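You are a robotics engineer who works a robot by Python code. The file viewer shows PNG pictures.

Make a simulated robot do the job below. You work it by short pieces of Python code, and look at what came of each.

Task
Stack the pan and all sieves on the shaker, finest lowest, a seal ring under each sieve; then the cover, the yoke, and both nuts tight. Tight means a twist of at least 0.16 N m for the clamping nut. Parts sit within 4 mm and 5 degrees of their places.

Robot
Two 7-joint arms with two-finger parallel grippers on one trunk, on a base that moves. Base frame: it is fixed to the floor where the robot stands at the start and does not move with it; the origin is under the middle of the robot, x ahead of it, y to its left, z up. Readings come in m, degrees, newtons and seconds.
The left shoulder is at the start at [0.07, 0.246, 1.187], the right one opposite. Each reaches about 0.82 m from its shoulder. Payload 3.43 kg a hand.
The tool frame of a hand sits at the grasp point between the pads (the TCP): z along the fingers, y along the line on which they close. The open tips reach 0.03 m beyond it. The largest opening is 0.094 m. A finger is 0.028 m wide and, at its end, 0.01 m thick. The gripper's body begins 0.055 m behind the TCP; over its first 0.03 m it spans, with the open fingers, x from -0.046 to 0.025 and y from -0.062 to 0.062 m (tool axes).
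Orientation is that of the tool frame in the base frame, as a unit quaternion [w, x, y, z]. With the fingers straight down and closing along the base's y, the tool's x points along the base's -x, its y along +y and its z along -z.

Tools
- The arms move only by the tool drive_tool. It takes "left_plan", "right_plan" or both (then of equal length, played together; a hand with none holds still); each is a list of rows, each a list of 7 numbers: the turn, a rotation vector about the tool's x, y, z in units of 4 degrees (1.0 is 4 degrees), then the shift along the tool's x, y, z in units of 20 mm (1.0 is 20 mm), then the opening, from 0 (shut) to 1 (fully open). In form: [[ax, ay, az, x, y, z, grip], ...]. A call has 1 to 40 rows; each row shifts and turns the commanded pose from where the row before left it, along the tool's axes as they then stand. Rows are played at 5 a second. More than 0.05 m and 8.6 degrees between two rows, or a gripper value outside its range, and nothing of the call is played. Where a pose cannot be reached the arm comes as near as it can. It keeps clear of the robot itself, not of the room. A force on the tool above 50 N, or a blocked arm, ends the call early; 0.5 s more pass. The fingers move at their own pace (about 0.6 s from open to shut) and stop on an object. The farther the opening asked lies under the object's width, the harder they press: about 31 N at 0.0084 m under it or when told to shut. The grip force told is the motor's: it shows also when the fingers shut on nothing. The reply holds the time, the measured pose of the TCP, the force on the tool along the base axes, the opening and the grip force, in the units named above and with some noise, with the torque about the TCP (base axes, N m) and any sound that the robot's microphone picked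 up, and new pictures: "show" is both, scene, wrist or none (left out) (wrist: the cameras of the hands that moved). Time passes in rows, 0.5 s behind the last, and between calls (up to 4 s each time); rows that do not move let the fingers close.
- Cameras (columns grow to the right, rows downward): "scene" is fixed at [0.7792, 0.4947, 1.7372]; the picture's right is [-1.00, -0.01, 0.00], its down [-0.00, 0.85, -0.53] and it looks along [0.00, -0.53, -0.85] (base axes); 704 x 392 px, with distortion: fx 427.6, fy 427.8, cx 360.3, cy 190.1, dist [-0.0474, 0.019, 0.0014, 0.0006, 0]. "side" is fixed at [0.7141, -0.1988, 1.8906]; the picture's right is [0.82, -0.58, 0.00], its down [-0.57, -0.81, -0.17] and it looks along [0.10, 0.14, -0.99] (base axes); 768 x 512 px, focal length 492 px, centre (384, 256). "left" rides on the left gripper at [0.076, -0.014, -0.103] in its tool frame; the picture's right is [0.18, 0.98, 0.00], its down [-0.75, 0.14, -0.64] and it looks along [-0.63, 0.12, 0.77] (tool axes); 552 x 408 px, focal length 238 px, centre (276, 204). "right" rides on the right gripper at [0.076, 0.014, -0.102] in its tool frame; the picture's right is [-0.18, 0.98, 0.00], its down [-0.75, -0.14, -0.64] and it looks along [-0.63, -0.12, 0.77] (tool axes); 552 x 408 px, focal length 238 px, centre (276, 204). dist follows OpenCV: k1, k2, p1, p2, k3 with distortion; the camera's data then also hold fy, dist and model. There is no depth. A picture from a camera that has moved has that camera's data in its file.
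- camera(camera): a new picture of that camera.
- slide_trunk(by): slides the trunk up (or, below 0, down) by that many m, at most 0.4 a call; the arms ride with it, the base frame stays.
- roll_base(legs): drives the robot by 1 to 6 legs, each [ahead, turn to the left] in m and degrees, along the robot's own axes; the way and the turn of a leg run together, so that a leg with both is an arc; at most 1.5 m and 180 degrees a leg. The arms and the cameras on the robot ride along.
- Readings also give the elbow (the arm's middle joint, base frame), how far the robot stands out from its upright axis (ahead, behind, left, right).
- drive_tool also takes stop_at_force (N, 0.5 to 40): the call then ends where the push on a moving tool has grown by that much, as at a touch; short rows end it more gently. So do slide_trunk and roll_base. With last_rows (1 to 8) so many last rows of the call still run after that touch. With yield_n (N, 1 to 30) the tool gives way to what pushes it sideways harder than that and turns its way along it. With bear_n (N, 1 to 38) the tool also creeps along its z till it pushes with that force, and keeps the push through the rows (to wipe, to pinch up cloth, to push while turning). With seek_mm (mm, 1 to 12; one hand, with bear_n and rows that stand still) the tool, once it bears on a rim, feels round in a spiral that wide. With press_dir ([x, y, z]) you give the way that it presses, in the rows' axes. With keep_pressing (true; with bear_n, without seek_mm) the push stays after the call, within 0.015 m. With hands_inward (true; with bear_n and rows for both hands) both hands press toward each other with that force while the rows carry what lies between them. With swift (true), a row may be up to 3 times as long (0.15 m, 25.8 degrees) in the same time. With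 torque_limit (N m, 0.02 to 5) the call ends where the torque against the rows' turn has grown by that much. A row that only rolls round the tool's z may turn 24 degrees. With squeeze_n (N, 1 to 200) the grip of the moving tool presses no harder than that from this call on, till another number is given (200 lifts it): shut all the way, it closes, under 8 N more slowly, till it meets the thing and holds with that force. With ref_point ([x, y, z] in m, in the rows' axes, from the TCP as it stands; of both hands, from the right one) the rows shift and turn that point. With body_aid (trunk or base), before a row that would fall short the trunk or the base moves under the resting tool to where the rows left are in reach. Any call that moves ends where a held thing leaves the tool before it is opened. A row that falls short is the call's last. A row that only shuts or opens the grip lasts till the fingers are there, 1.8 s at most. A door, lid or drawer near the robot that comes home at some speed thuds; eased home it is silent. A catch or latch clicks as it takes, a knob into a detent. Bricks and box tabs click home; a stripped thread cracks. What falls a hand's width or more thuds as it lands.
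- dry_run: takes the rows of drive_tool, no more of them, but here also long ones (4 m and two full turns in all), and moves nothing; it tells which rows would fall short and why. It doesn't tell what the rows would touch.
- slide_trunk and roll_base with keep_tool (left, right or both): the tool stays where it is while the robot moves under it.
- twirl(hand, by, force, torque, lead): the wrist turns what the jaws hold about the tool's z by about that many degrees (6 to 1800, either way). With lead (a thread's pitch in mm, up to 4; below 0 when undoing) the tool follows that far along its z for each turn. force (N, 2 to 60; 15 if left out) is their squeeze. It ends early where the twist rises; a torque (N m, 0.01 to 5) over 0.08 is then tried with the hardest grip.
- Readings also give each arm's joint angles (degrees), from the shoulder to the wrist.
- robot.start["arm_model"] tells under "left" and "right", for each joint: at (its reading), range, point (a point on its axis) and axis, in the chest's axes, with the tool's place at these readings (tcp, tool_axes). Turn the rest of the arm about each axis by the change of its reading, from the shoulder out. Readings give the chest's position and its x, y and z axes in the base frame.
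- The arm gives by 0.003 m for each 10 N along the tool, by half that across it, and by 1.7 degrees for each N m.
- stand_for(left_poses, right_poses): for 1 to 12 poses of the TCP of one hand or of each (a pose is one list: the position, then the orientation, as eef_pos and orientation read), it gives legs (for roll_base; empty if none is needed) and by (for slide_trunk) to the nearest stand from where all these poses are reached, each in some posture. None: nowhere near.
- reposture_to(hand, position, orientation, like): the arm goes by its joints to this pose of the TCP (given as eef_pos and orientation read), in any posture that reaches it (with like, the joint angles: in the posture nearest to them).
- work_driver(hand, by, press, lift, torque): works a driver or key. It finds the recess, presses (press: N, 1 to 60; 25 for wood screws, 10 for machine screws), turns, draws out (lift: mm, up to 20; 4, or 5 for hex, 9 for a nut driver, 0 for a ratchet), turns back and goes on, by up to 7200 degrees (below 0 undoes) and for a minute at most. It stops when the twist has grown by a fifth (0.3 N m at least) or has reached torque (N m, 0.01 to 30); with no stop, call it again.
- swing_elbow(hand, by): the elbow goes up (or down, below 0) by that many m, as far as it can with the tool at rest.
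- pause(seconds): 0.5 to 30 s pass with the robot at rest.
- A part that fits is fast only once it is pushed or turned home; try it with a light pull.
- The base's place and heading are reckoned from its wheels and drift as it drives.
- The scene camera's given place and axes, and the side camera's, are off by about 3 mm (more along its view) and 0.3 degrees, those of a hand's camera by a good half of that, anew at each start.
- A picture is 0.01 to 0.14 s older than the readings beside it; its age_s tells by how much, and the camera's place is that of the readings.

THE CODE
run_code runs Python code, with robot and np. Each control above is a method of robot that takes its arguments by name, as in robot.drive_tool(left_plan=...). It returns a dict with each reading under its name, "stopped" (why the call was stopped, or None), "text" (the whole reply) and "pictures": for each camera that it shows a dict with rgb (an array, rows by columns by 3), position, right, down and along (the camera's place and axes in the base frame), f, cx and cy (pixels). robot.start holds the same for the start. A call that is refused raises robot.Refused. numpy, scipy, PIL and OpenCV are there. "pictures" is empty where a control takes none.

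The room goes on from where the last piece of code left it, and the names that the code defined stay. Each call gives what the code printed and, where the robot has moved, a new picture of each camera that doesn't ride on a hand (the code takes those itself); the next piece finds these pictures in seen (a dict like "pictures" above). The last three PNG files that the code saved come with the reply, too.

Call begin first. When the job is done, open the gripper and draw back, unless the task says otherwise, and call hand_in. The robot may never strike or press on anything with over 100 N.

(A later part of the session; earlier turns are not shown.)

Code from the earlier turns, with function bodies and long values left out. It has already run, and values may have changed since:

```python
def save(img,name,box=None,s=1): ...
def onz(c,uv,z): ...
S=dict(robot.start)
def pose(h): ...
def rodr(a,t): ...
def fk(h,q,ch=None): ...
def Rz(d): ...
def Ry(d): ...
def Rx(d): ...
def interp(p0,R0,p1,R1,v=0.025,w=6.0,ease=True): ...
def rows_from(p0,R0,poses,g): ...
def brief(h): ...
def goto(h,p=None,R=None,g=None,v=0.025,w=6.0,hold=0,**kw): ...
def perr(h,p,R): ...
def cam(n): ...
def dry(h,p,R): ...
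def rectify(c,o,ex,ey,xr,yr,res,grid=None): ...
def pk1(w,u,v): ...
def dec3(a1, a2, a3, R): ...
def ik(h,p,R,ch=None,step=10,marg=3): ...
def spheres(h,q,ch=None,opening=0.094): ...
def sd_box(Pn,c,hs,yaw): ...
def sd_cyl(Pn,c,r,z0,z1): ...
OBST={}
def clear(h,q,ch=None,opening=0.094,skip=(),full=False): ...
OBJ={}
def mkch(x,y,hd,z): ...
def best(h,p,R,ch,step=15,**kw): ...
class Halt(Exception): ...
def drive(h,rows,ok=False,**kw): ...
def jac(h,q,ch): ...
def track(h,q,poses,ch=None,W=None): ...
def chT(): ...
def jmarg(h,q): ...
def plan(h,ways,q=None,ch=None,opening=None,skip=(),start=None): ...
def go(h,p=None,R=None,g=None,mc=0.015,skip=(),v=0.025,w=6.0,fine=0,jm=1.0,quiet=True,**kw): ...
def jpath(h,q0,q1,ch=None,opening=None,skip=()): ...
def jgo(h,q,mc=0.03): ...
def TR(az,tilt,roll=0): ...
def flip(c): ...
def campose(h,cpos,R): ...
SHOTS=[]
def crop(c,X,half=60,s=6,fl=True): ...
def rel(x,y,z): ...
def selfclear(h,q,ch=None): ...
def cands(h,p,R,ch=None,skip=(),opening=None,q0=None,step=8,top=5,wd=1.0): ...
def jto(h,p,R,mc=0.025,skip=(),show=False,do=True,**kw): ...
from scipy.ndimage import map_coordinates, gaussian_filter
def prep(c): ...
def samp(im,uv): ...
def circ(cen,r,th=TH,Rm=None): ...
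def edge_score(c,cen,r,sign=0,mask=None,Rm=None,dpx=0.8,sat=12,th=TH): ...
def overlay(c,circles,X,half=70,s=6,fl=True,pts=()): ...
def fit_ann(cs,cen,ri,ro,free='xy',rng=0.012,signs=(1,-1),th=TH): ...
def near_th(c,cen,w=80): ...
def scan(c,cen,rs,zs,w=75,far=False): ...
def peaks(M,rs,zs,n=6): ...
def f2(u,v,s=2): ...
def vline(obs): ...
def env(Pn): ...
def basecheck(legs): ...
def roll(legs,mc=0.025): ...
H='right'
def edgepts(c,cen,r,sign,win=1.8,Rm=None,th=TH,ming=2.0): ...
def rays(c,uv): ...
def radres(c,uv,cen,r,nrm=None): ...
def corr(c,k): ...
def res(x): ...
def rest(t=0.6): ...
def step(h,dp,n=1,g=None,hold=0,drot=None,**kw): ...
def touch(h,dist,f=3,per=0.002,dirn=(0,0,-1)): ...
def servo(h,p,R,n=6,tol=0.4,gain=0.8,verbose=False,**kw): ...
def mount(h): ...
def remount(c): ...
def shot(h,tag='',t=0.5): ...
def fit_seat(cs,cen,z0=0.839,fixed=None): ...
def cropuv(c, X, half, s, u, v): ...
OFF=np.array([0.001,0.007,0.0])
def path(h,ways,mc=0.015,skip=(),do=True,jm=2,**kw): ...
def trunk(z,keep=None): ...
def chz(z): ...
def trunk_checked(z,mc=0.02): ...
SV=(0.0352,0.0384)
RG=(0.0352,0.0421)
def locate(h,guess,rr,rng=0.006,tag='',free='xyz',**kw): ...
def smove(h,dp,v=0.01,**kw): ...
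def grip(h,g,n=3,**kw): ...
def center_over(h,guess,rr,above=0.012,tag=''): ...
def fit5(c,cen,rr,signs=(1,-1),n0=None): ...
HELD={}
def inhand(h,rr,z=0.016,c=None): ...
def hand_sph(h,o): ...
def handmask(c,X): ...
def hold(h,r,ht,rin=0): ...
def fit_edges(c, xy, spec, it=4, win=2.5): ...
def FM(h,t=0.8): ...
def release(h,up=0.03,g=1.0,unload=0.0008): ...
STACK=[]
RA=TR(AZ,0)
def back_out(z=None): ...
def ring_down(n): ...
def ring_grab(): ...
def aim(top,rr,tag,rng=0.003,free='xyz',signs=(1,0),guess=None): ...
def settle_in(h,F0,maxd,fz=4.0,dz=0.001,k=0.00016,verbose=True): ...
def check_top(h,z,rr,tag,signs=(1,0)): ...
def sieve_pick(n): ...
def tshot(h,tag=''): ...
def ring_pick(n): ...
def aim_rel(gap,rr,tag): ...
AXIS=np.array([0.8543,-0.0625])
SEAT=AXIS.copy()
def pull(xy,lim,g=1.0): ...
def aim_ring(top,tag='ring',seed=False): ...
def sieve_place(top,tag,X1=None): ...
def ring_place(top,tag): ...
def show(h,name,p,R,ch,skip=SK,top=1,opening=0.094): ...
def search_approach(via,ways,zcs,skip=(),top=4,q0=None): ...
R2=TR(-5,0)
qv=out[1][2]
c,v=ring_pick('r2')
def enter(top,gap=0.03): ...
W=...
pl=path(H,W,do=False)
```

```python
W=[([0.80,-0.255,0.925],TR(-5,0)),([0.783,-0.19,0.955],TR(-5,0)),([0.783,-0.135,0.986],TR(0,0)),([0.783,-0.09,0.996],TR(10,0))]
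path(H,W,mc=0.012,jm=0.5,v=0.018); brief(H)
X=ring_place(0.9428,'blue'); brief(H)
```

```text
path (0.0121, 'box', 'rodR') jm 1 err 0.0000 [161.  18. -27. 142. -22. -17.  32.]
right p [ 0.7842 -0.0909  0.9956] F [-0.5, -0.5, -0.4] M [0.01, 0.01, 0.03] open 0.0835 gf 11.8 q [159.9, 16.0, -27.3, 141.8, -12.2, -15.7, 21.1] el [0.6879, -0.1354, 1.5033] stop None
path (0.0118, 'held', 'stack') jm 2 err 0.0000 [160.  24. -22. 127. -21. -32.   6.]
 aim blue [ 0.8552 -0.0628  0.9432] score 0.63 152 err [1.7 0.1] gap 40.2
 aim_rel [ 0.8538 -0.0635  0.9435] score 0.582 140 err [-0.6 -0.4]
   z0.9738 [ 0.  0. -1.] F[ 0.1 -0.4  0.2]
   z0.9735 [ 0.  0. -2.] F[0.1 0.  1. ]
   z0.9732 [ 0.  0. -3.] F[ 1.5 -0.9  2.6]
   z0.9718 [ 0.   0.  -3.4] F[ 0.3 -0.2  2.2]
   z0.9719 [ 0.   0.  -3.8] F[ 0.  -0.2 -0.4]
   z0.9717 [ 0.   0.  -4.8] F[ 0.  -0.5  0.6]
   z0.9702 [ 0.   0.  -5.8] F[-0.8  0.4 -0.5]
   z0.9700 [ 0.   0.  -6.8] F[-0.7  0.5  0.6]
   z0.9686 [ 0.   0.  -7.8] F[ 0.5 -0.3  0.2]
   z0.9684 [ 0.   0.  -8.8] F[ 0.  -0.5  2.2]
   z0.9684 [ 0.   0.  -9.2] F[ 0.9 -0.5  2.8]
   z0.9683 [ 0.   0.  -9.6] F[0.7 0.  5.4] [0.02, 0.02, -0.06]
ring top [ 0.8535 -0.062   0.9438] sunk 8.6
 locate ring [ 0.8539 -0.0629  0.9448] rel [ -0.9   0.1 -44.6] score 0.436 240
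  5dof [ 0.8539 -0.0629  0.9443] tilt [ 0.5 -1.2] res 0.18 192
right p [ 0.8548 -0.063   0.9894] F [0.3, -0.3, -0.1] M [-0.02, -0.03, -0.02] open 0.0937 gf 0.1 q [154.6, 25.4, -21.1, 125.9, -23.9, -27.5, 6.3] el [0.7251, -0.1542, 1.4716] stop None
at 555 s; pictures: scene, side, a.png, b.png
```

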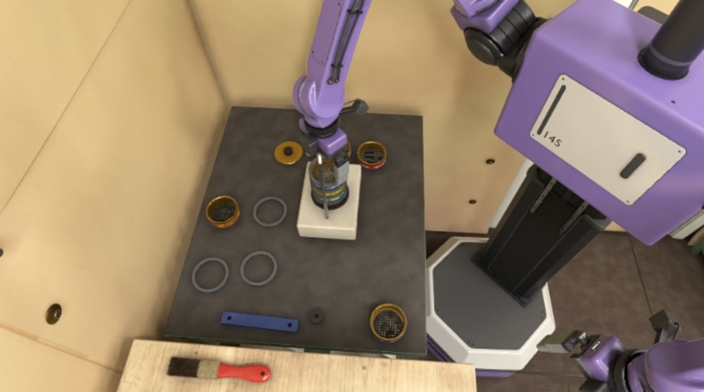

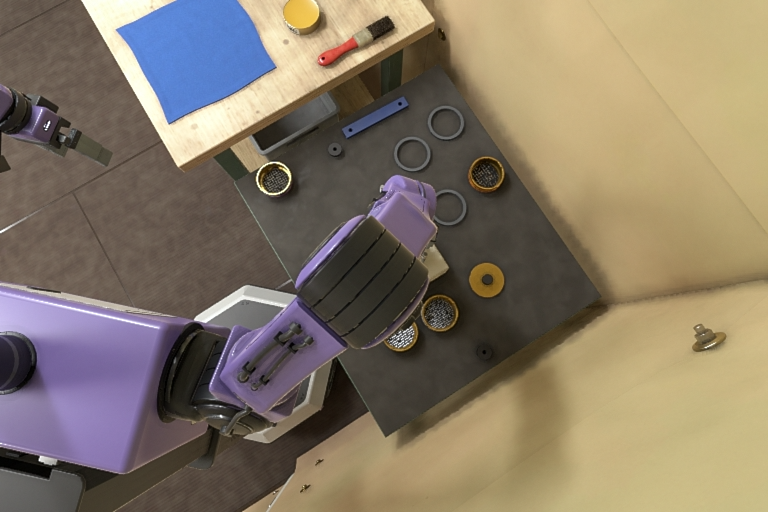

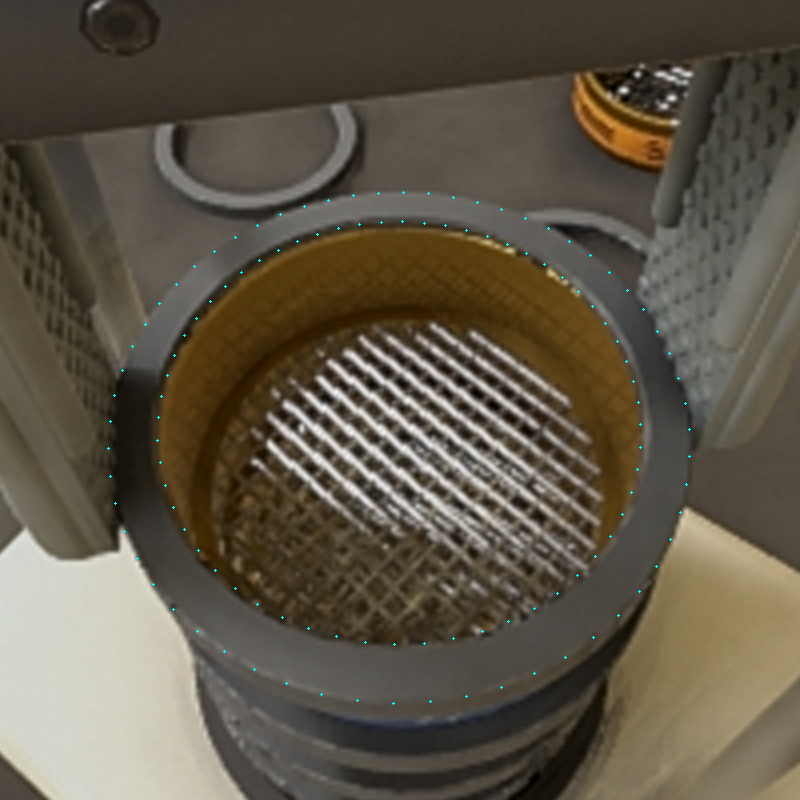

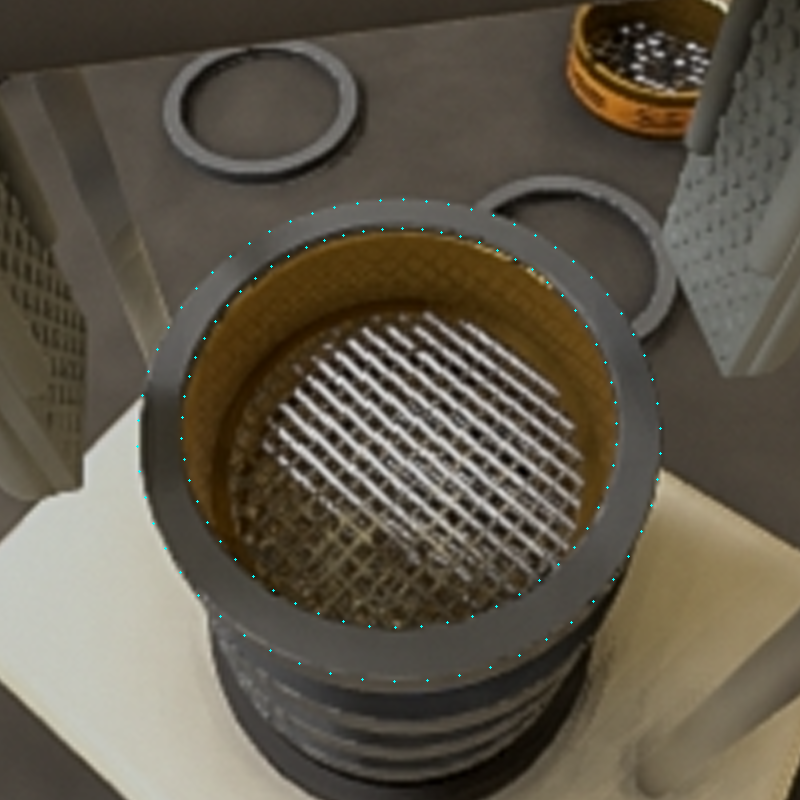

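```python
back_out(0.995)
path(H,[([0.75,0.03,0.99],RA),([0.74,0.10,0.97],TR(10,0)),([0.765,0.085,0.93],TR(-45,35))],mc=0.012,jm=0.5,do=False)
```

```text
path (0.0183, 'tip', 'stack') jm 0 err 0.0000 [131. -23.  11. 116. -38. -42. 168.]
at 558 s; pictures: scene, side
```

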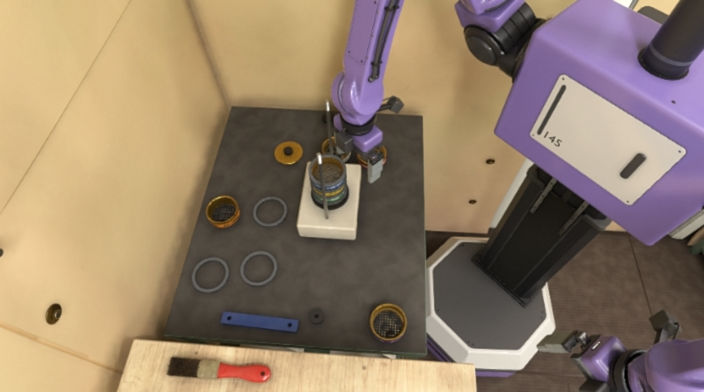

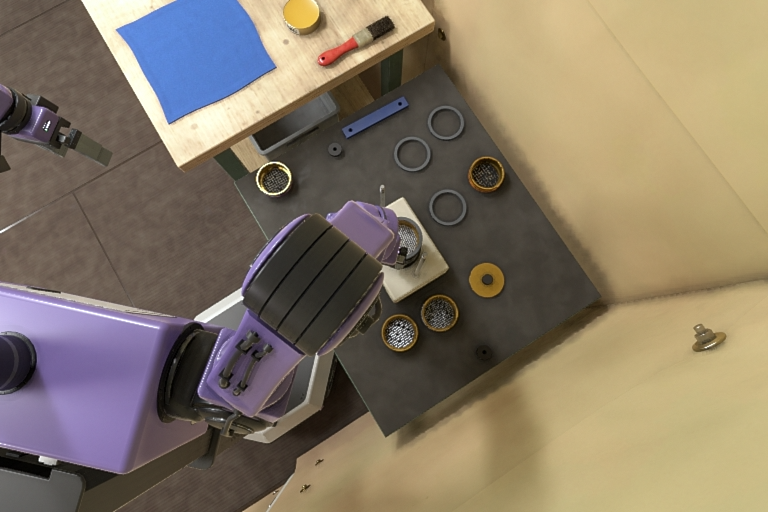

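```python
path(H,[([0.75,0.02,0.99],RA),([0.715,0.065,0.995],RA)],mc=0.012,jm=0.5); brief(H); print(S['stands out'])
print(basecheck([[0,52],[0.115,0],[0,-73]]))
```

```text
path (0.0182, 'tip', 'stack') jm 4 err 0.0000 [152.   1.   8. 137. -11. -19.  27.]
right p [0.7159 0.0646 0.9928] F [-0.7, 0.5, -0.5] M [-0.01, -0.01, 0.01] open 0.0937 gf 0.1 q [152.2, 0.7, 7.2, 137.1, -10.2, -18.4, 26.2] el [0.6555, -0.0341, 1.497] stop None
[0.437, 0.272, 0.41, 0.309]
((0.0733, 'tip', 'bench', 'right', np.float64(0.307), np.float64(0.104), 64), (np.float64(0.30717704801678375), np.float64(0.10369667881369299), 21.80000000000009))
at 561 s; pictures: scene, side
```

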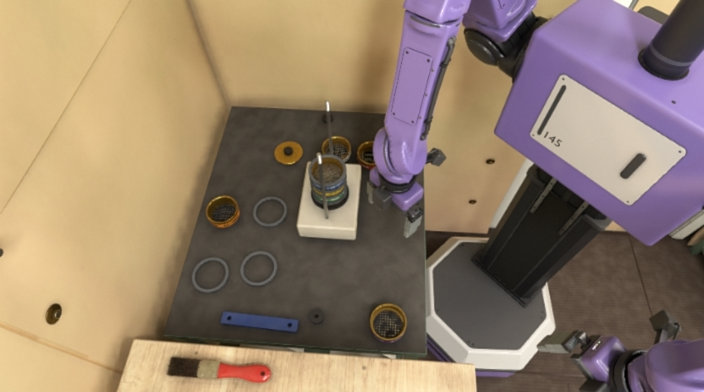

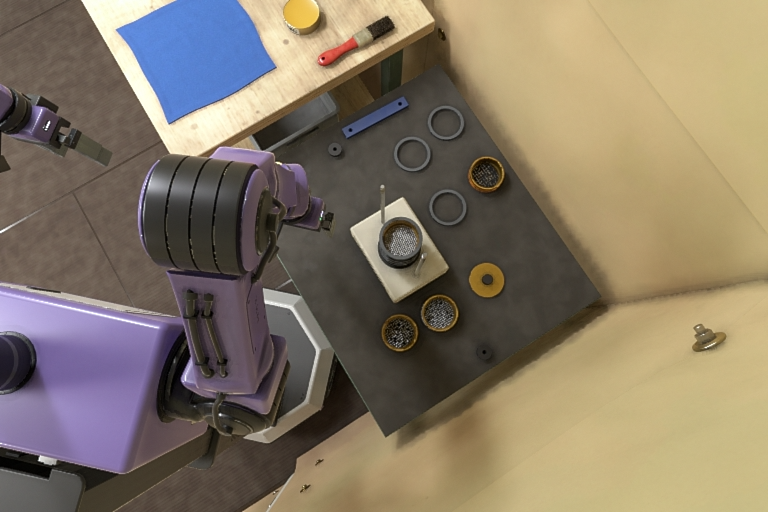

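```python
roll([[0,22]]); c=cam('left'); save(flip(c),'a.png',None,1.5); c=cam('right'); save(flip(c),'b.png',None,1.5)
```

```text
(0.1067, 'fing', 'rodL', 'right', np.float64(0.317), np.float64(-0.011), 46) (np.float64(0.3168), np.float64(-0.0109), 64.80000000000003)
None [0.3199, -0.015, 64.7] [0.3171, -0.0123, 1.2549]
at 563 s; pictures: scene, side, a.png, b.png
```

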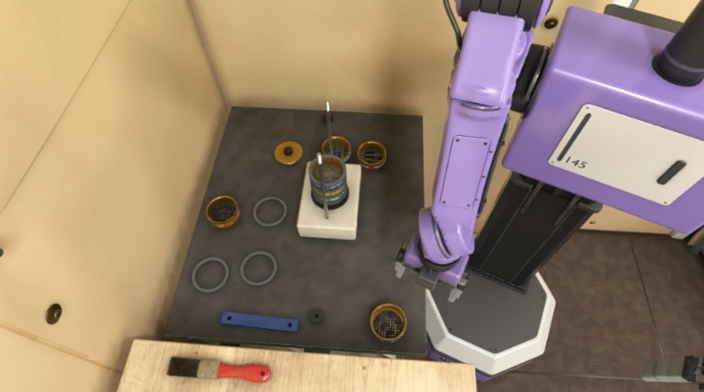

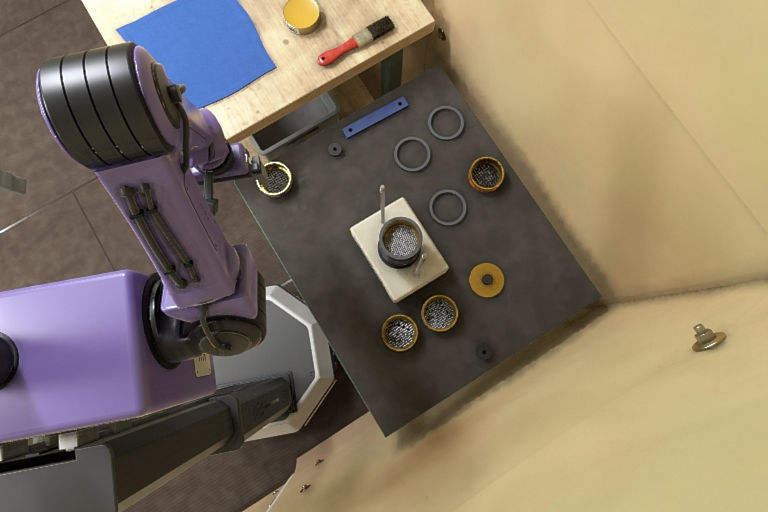

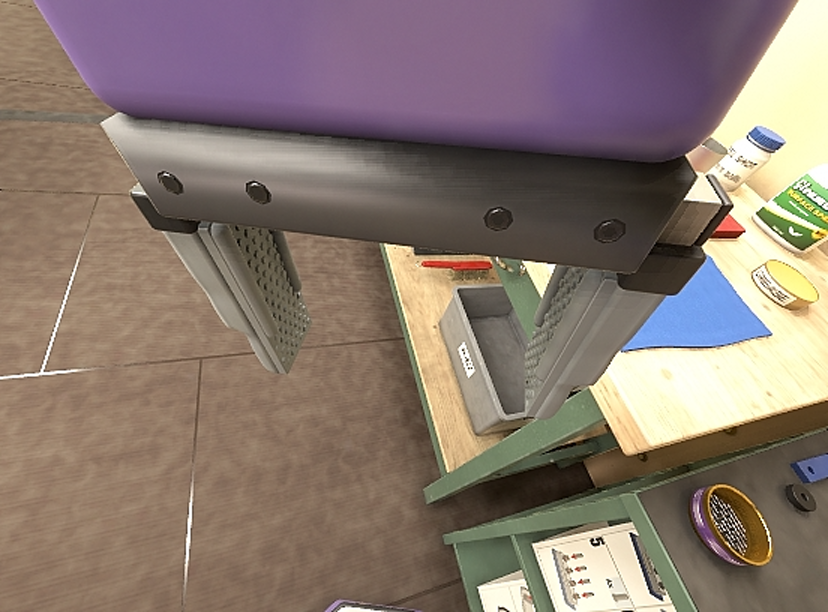

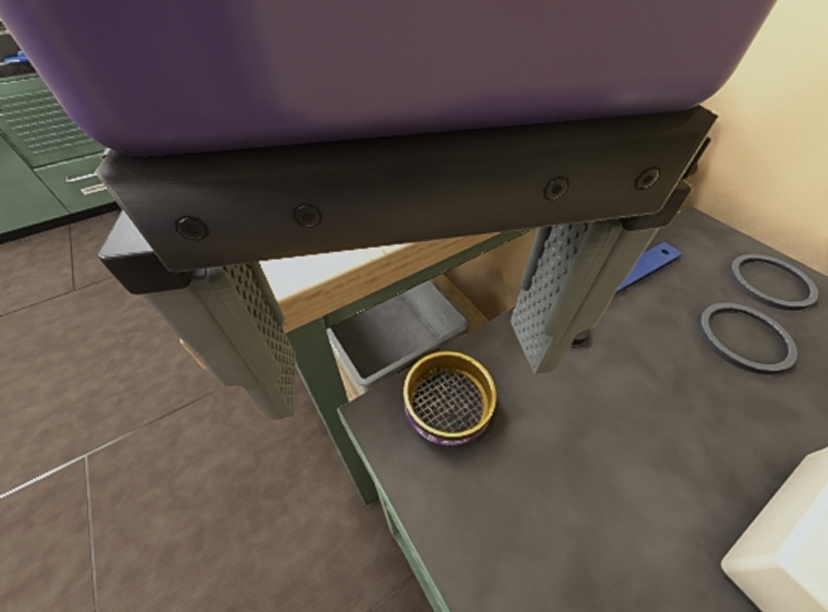

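```python
roll([[0,27],[0.115,0]]); roll([[0,22-S['robot x, y, heading'][2]]]); brief(H)
```

```text
(0.0738, 'tip', 'bench', 'right', np.float64(0.316), np.float64(0.1), 92) (np.float64(0.31648838193021217), np.float64(0.09994938391372918), 91.70000000000003)
None [0.316, 0.1002, 91.7] [0.3137, 0.0968, 1.2544]
(0.0733, 'tip', 'bench', 'right', np.float64(0.316), np.float64(0.1), 65) (np.float64(0.316), np.float64(0.1002), 21.999999999999943)
None [0.3174, 0.1022, 22.1] [0.3139, 0.1023, 1.2554]
right p [0.7118 0.0339 0.9943] F [-0.2, -0.1, -0.1] M [-0.02, 0.0, -0.01] open 0.0937 gf 0.0 q [152.3, 0.8, 7.2, 137.2, -10.2, -18.5, 26.1] el [0.6209, -0.0405, 1.5013] stop None
at 569 s; pictures: scene, side
```

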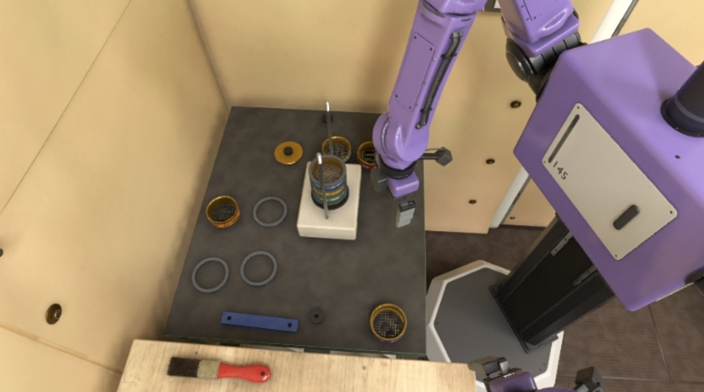

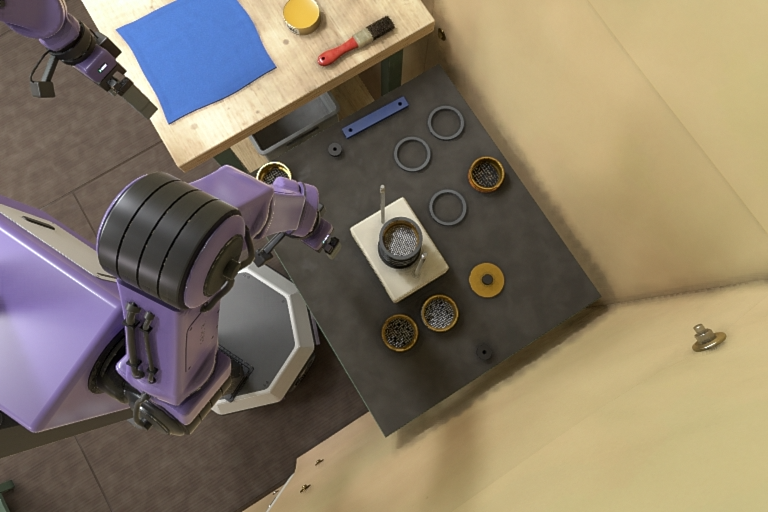

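```python
AX_TRUE=np.array([0.8556,-0.0558])
def relocalize(top,rr,signs=(0,0),rng=0.012):
    global SEAT,AXIS,OFF
    X,d,s,c=locate(H,np.r_[SEAT,top],rr,rng,'reloc',signs=signs)
    return X,s,c
path(H,[([0.765,-0.04,1.0],TR(10,0)),([0.785,-0.063,1.0],TR(10,0))],mc=0.02)
X,s,c=relocalize(0.9445,RG); save(overlay(c,[(X,RG[0]),(X,RG[1])],X,100,5),'a.png'); save(flip(c),'b.png',None,2)
for n,rr,z in [('white',SV,0.811),('red',SV,0.811),('r3',RG,0.787),('r6',RG,0.787)]:
    g=np.r_[OBJ[n][:2]-OFF[:2],z]
    if handmask(c,circ(g,rr[1])).mean()>0.5: print(n,fit_ann([c],g,rr[0],rr[1],'xy',0.012),g)
```

```text
path (0.0373, 'tip', 'stack') jm 7 err 0.0000 [153.  14. -11. 129. -13. -25.  20.]
 locate reloc [ 0.8517 -0.0623  0.944 ] rel [ 67.2   2.5 -56.1] score 0.461 153
white (array([ 0.8435, -0.2274,  0.811 ,  0.0352,  0.0384]), np.float64(0.664), 213) [ 0.8482 -0.2274  0.811 ]
red (array([ 0.748 , -0.2106,  0.811 ,  0.0352,  0.0384]), np.float64(0.659), 240) [ 0.7511 -0.2114  0.811 ]
r3 (array([ 1.0074, -0.055 ,  0.787 ,  0.0352,  0.0421]), np.float64(0.14), 170) [ 1.0102 -0.0424  0.787 ]
at 573 s; pictures: scene, side, a.png, b.png
```

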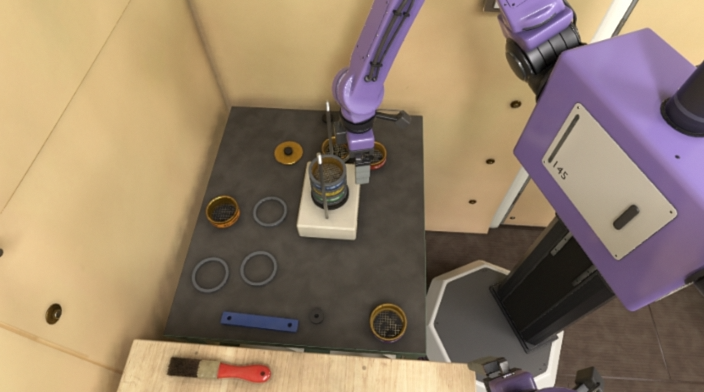

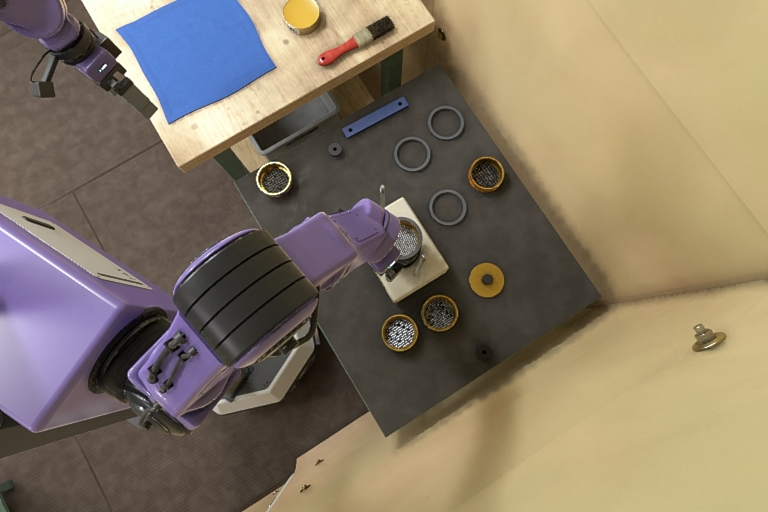

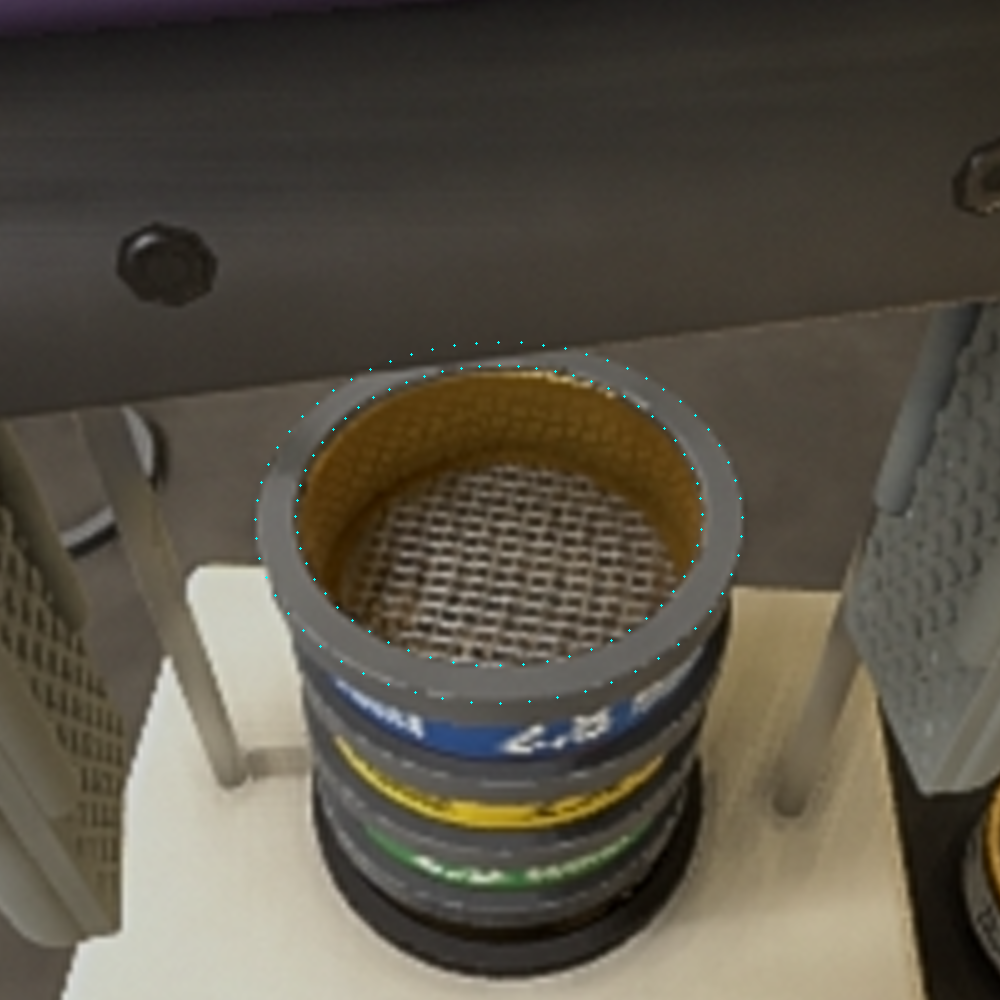

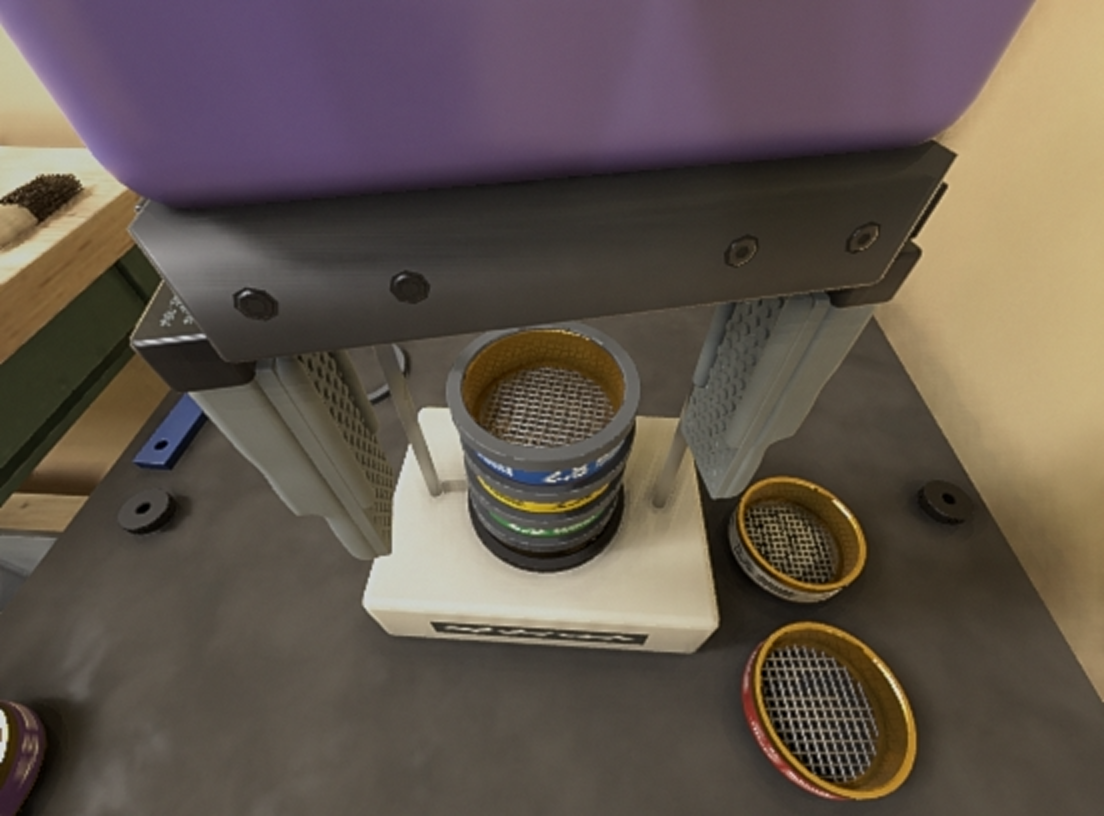

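```python
a=onz(c,cropuv(c,X,100,5,232,776),0.84); b=onz(c,cropuv(c,X,100,5,790,806),0.84); print(a,b,(a+b)/2,np.linalg.norm(a-b),'stack top',X)
tn=near_th(c,np.r_[X[:2],0],70); print('seat',fit_edges(c,X[:2],[(0.84,0.047,1,tn)]))
SEAT=np.array([0.852,-0.0623]); AXIS=SEAT.copy(); OFF=np.array([0.0036,0.0065,0]); OBST['stack']=(SEAT+OFF[:2],0.0425,0.84,0.945)
OBJ['white'][:2]=np.array([0.8435,-0.2274])+OFF[:2]; OBJ['red'][:2]=np.array([0.748,-0.2106])+OFF[:2]
RW=TR(-40,0)
W=[([0.755,-0.10,1.0],TR(0,0)),([0.76,-0.19,0.96],TR(-20,0)),([0.80,-0.235,0.92],RW),([0.8435,-0.2274,0.90],RW),([0.8435,-0.2274,0.868],RW)]
path(H,W,mc=0.012); c=shot(H,'white'); save(flip(c),'a.png',None,2)
pl=path(H,[([0.8435,-0.2274,0.826],RW)],do=False,skip=(('tip','white'),('fing','white'))); print(clear(H,pl['q'],chT(),full=True)[:6])
```

```text
[0.8566 0.0033 0.84  ] [ 0.8472 -0.1315  0.84  ] [ 0.8519 -0.0641  0.84  ] 0.13511562420630158 stack top [ 0.8517 -0.0623  0.944 ]
seat (array([ 0.8533, -0.0636]), np.float64(0.11176480301319791), 60)
path (0.0183, 'tip', 'shaker') jm 8 err 0.0000 [127.  36. -22. 102.  -1. -20.  31.]
path (0.0131, 'fing', 'shaker') jm 43 err 0.0000 [117.  39. -17.  97.   0. -17.  29.]
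[(0.0047, 'tip', 'white'), (0.013, 'fing', 'shaker'), (0.016, 'tip', 'table'), (0.0283, 'fing', 'red'), (0.034, 'fore', 'rodR'), (0.0543, 'cam', 'stack')]
at 580 s; pictures: scene, side, a.png
```

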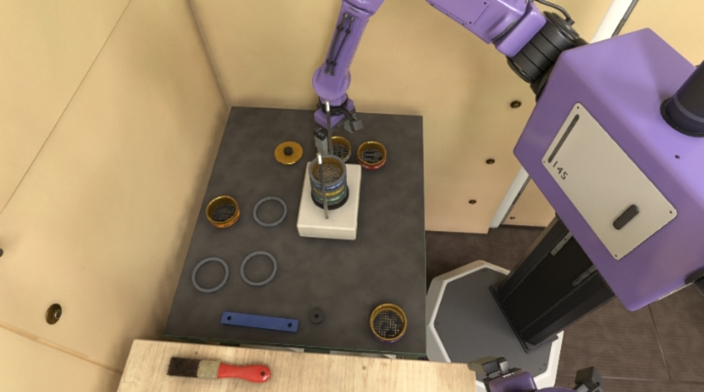

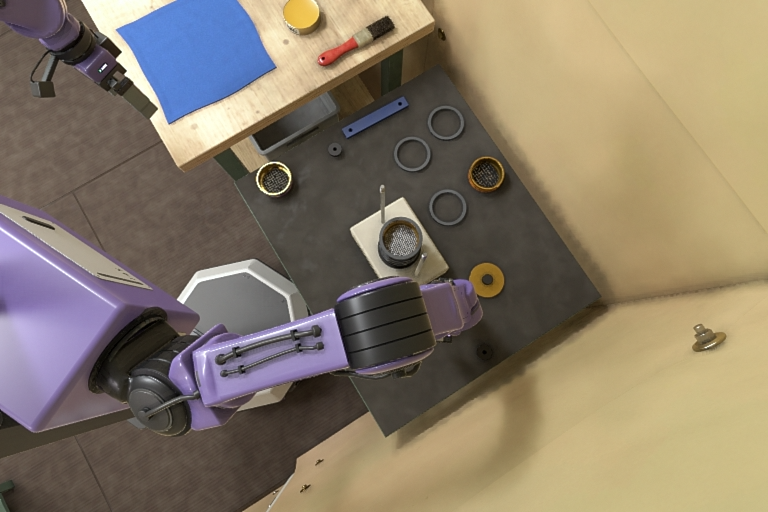

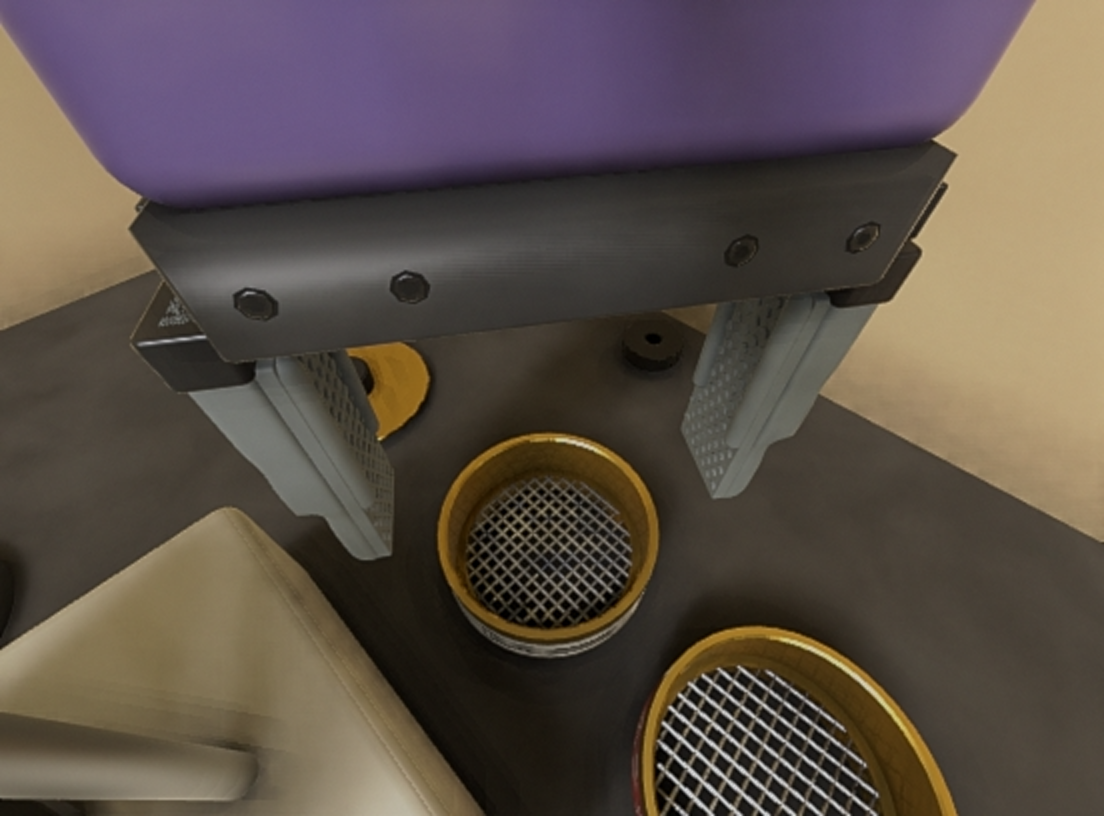

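```python
AXIS=np.array([0.8526,-0.0638])
c,v=sieve_pick('white')
def pitch(c,X):
    im=rectify(c,X-[0,0,0.022],[1,0,0],[0,1,0],(-0.02,0.02),(-0.02,0.02),0.0002).astype(float).mean(2); im-=gaussian_filter(im,15)
    w=np.hanning(im.shape[0])[:,None]*np.hanning(im.shape[1]); Fq=np.abs(np.fft.fftshift(np.fft.fft2(im*w,(1024,1024)))); f=(np.arange(1024)-512)/1024/0.2
    rr=np.hypot(*np.meshgrid(f,f)); Fq[(rr<0.12)|(rr>0.5)]=0; return 1/rr.flat[Fq.argmax()]
for n in ['green','yellow','blue','white']:
    cc=[s for s in SHOTS if s['tag']==n and s['pose'][0][2]<0.83][-1]; p,R=cc['pose']; print(n,'mesh pitch %.2f mm'%pitch(cc,p+R@[0,0,0.016]))
path(H,[([0.835,-0.235,0.91],RW),([0.765,-0.21,0.97],TR(-15,0)),([0.755,-0.11,1.01],TR(20,0))],mc=0.012)
X=sieve_place(0.9447,'white'); brief(H)
```

```text
locate white [ 0.8457 -0.2285  0.8112] rel [  1.9  -0.7 -58.3] score 0.619 240
 locate white [ 0.8459 -0.2279  0.8099] rel [  0.4   0.5 -43.1] score 0.604 240
 locate white [ 0.8436 -0.2281  0.8102] rel [  0.9  -1.2 -16.2] score 0.56 240
right p [ 0.8431 -0.2272  0.8263] F [-0.5, -0.5, -0.4] M [-0.01, 0.01, -0.01] open 0.0771 gf 17.2 q [117.5, 38.6, -16.8, 96.3, 0.5, -17.3, 28.6] el [0.7356, -0.199, 1.3296] stop None
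 inhand tool [-1.4  0.4 16.3] score 0.465 | 5dof [-1.5  0.4 16.4] tilt [-0.3 -0.3] res 0.19 216 open 0.0771
 pre [-1.5 -0.4 16.2]
green mesh pitch 2.96 mm
yellow mesh pitch 3.35 mm
blue mesh pitch 3.72 mm
white mesh pitch 4.34 mm
path (0.032, 'tip', 'shaker') jm 8 err 0.0000 [161.  18. -21. 136. -19. -24.   6.]
path (0.0125, 'body', 'rodR') jm 8 err 0.0000 [153.  24.  -7. 116. -19. -43.  -2.]
 aim [ 0.8529 -0.0622] res 0.12 28 err [ 2.9 -0.8] gap 42.2
 aim [ 0.8531 -0.0609] res 0.13 23 err [0.1 0.7] gap 26.4
 bias [-0.1284 -0.6881]
   z0.9939 [ 0.  0. -1.] F[-0.1  0.1 -0.3]
   z0.9912 [ 0.  0. -2.] F[-0.1 -0.2 -0.6]
   z0.9910 [ 0.  0. -3.] F[-0.6  0.3 -0.2]
   z0.9912 [ 0.  0. -4.] F[-0.1  0.1 -0.2]
   z0.9900 [ 0.  0. -5.] F[ 0.5  1.1 -0.7]
   z0.9899 [ 0.  0. -6.] F[ 1.5 -0.5 -0.3]
   z0.9883 [ 0.  0. -7.] F[-0.2 -0.1 -0.5]
   z0.9879 [ 0.  0. -8.] F[ 0.   0.3 -1. ]
   z0.9847 [ 0.  0. -9.] F[ 0.6  0.4 -0.2]
   z0.9842 [  0.   0. -10.] F[-0.9 -0.4 -0.7]
   z0.9838 [  0.   0. -11.] F[-0.1  0.4 -0.9]
   z0.9836 [  0.   0. -12.] F[ 0.5 -1.   3.8] [0.08, 0.03, 0.01]
sieve top [ 0.8522 -0.0637  0.9673]
 locate white [ 0.8535 -0.063   0.9687] rel [  1.    0.5 -42.6] score 0.576 240
  5dof [ 0.8535 -0.063   0.9687] tilt [-0.2 -0.4] res 0.17 213
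right p [ 0.8525 -0.0635  1.0113] F [0.4, 0.5, 0.2] M [0.0, -0.02, -0.03] open 0.094 gf 0.1 q [149.0, 23.8, -7.0, 115.1, -21.1, -39.0, -1.7] el [0.6613, -0.1512, 1.4634] stop None
at 616 s; pictures: scene, side, c.png, a.png, b.png
```

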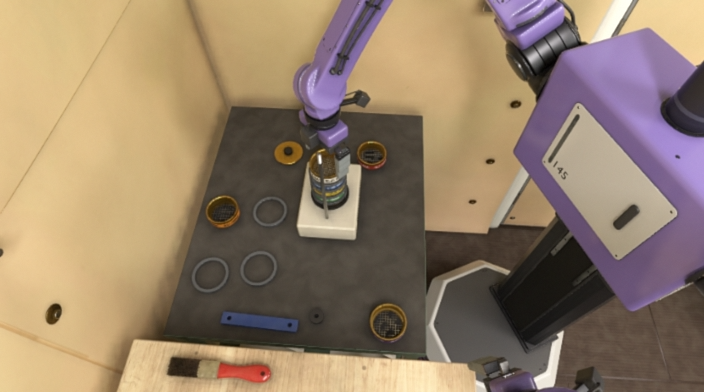

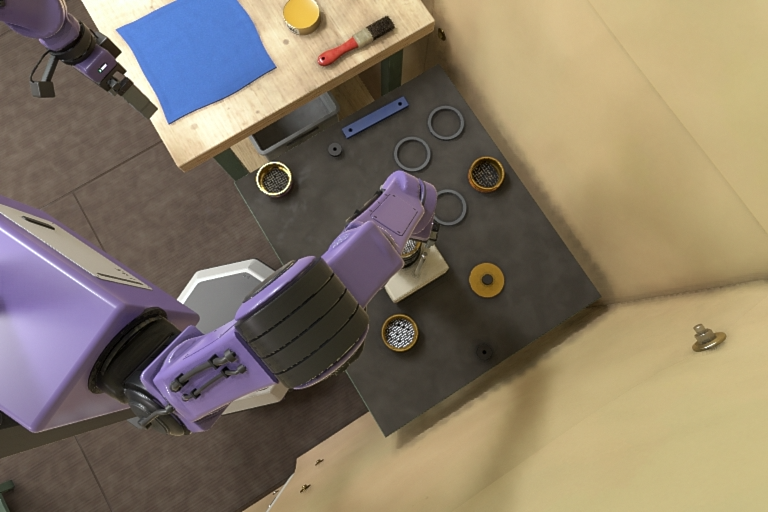

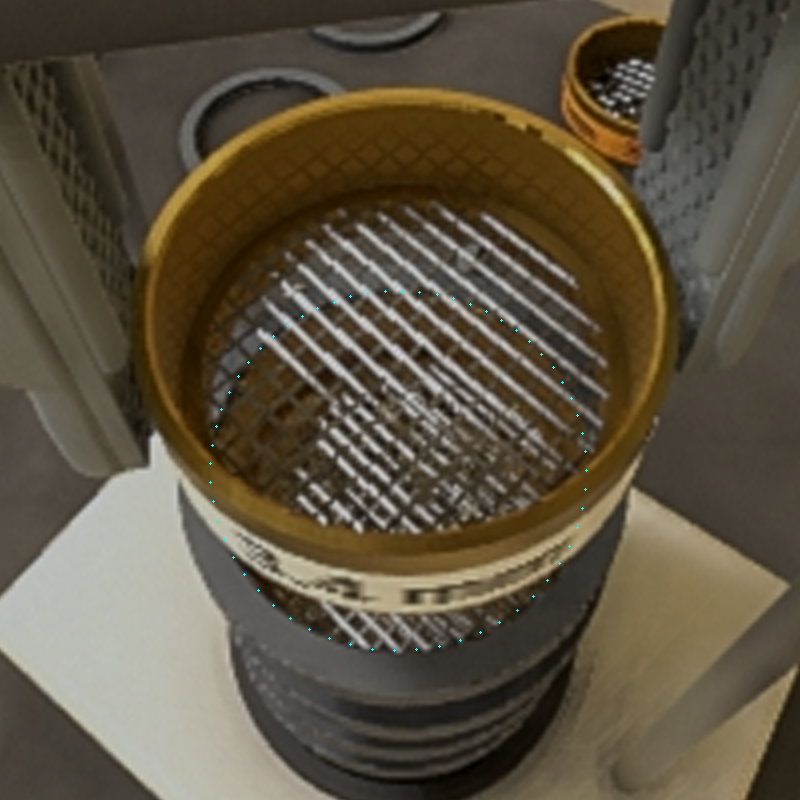

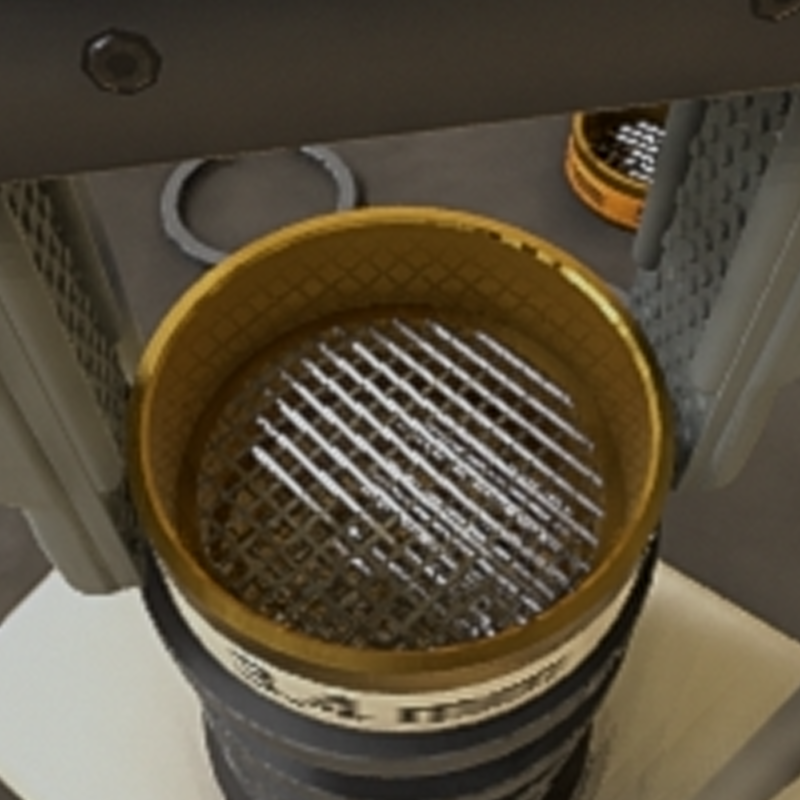

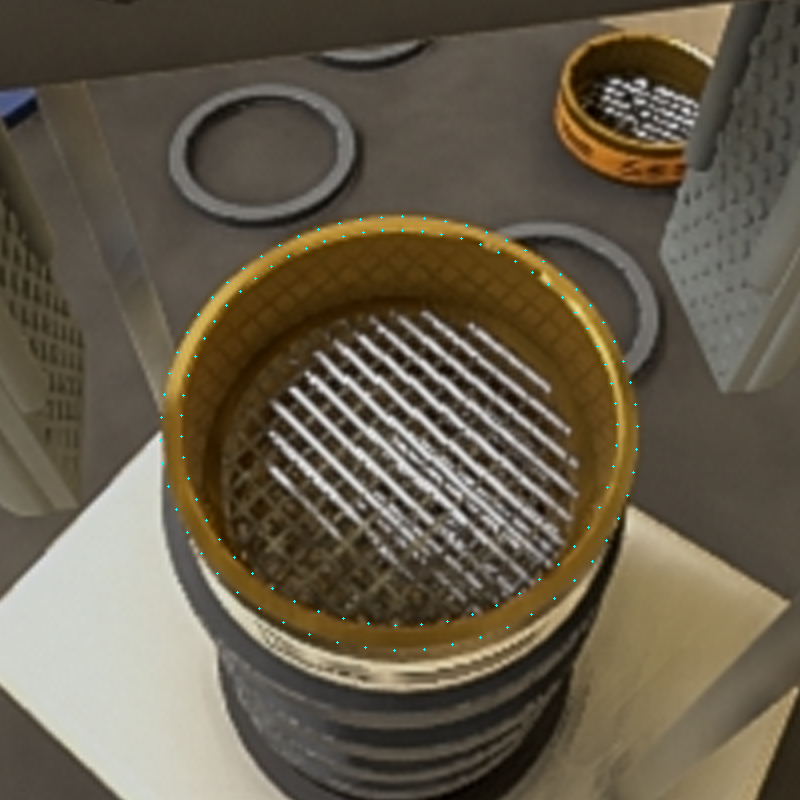

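```python
OBST['stack']=(SEAT+OFF[:2],0.0425,0.84,1.025)
RO={k:OBJ[k][:2]-OFF[:2] for k in OBJ}; RO['yoke']=(RO['yokeh1']+RO['yokeh2'])/2
def armclear(h,q,ch):
    L=[l for l in spheres(h,q,ch) if l[2] in('upper','fore','wrist')]; Pn=np.array([l[0] for l in L]); rr=np.array([l[1] for l in L])
    return min((round(float((d-rr).min()),3),k) for k,d in env(Pn).items())
for st in [(0.314,0.102,35),(0.314,0.102,45),(0.314,0.102,60),(0.333,0.11,35),(0.333,0.11,45),(0.333,0.11,60),(0.333,0.11,72)]:
    s=str(st)
    for n,z in [('r3',0.809),('r6',0.809),('r5',0.809),('orange',0.826),('yoke',0.809)]:
        bb=(-1,)
        for zc in (1.258,1.22,1.18,1.14):
            ch=mkch(*st,zc)
            for q in ik(H,np.r_[RO[n],z],TR(0,0),ch,20,marg=8):
                if q[3]>14 and 60<q[0] and abs(q[2])<45: bb=max(bb,armclear(H,q,(ch[0]+OFF,ch[1]))+(zc,))
        s+=' | %s %s'%(n,bb)
    print(s)
OBST['stack']=(SEAT+OFF[:2],0.0425,0.84,0.969)
```

```text
(0.314, 0.102, 35) | r3 (0.019, 'stack', 1.258) | r6 (0.057, 'rodL', 1.14) | r5 (-1,) | orange (0.003, 'rodL', 1.14) | yoke (0.081, 'bench', 1.22)
(0.314, 0.102, 45) | r3 (0.026, 'stack', 1.258) | r6 (0.075, 'rodL', 1.22) | r5 (-1,) | orange (0.02, 'rodL', 1.18) | yoke (0.081, 'bench', 1.258)
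(0.314, 0.102, 60) | r3 (0.034, 'rodL', 1.258) | r6 (0.104, 'rodL', 1.258) | r5 (0.045, 'wallF', 1.22) | orange (0.033, 'rodL', 1.22) | yoke (0.081, 'bench', 1.258)
(0.333, 0.11, 35) | r3 (0.025, 'stack', 1.258) | r6 (0.065, 'rodL', 1.18) | r5 (-1,) | orange (0.019, 'rodL', 1.14) | yoke (0.081, 'bench', 1.258)
(0.333, 0.11, 45) | r3 (0.032, 'stack', 1.258) | r6 (0.085, 'rodL', 1.22) | r5 (0.039, 'rodL', 1.14) | orange (0.04, 'rodL', 1.22) | yoke (0.081, 'bench', 1.258)
(0.333, 0.11, 60) | r3 (0.039, 'stack', 1.258) | r6 (0.112, 'rodL', 1.258) | r5 (0.045, 'wallF', 1.258) | orange (0.044, 'wallF', 1.22) | yoke (0.081, 'bench', 1.258)
(0.333, 0.11, 72) | r3 (0.041, 'rodL', 1.258) | r6 (0.119, 'rodL', 1.258) | r5 (0.045, 'wallF', 1.258) | orange (0.043, 'wallF', 1.258) | yoke (0.081, 'bench', 1.258)
at 616 s; pictures: none, as the robot has not moved
```

```python
def back_out(z=None):
    p,R=pose(H); z=max(p[2],0.925) if z is None else z
    path(H,[(np.r_[SEAT,z],RA),([SEAT[0]-0.07,SEAT[1],z],RA)],mc=0.005,v=0.012,jm=0.3)
def turn_to(hd):
    roll([[0,hd-S['robot x, y, heading'][2]]])
def axis_check(c,X):
    tn=near_th(c,np.r_[X[:2],0],65); x,m,n=fit_edges(c,X[:2],[(0.84,0.047,1,tn)]); print('  seat',x,'top-seat',np.round((X[:2]-x)*1000,1),m,n); return x
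axis_check(SHOTS[-1],STACK[-1][1])
back_out(1.02)
path(H,[([0.735,-0.01,1.0],TR(22,0))],mc=0.012)
roll([[0.02,0]]); turn_to(60); brief(H)
R3=TR(-45,0); OB3=OBST.pop('r3')
W=[([0.85,0.20,0.95],TR(20,0)),([0.99,0.12,0.90],TR(-20,0)),([1.015,0.02,0.88],R3),(np.r_[RO['r3'],0.845],R3)]
pl=path(H,W,do=False); pl=path(H,W+[(np.r_[RO['r3'],0.809],R3)],do=False,skip=(('tip','table'),('fing','table')))
print(clear(H,pl['q'],chT(),full=True)[:6])
```

```text
seat [ 0.8547 -0.0626] top-seat [-1.2 -0.4] 0.08096785812881924 60
path (0.0093, 'fing', 'rodR') jm 12 err 0.0000 [158.  20. -10. 131. -24. -32.   0.]
path (0.0187, 'tip', 'stack') jm 7 err 0.0000 [154.   7.  -2. 137. -14. -20.  19.]
(0.0216, 'tip', 'stack', 'right', np.float64(0.336), np.float64(0.11), 22) (np.float64(0.33593057261743675), np.float64(0.10972448526278732), 22.1)
Traceback (most recent call last):
  File "code78", line 12, in <module>
    roll([[0.02,0]]); turn_to(60); brief(H)
    ~~~~^^^^^^^^^^^^
  File "code24", line 25, in roll
    if w[0]<mc: raise Halt('base path')
                ^^^^^^^^^^^^^^^^^^^^^^^
Halt: base path
at 621 s; pictures: scene, side
```

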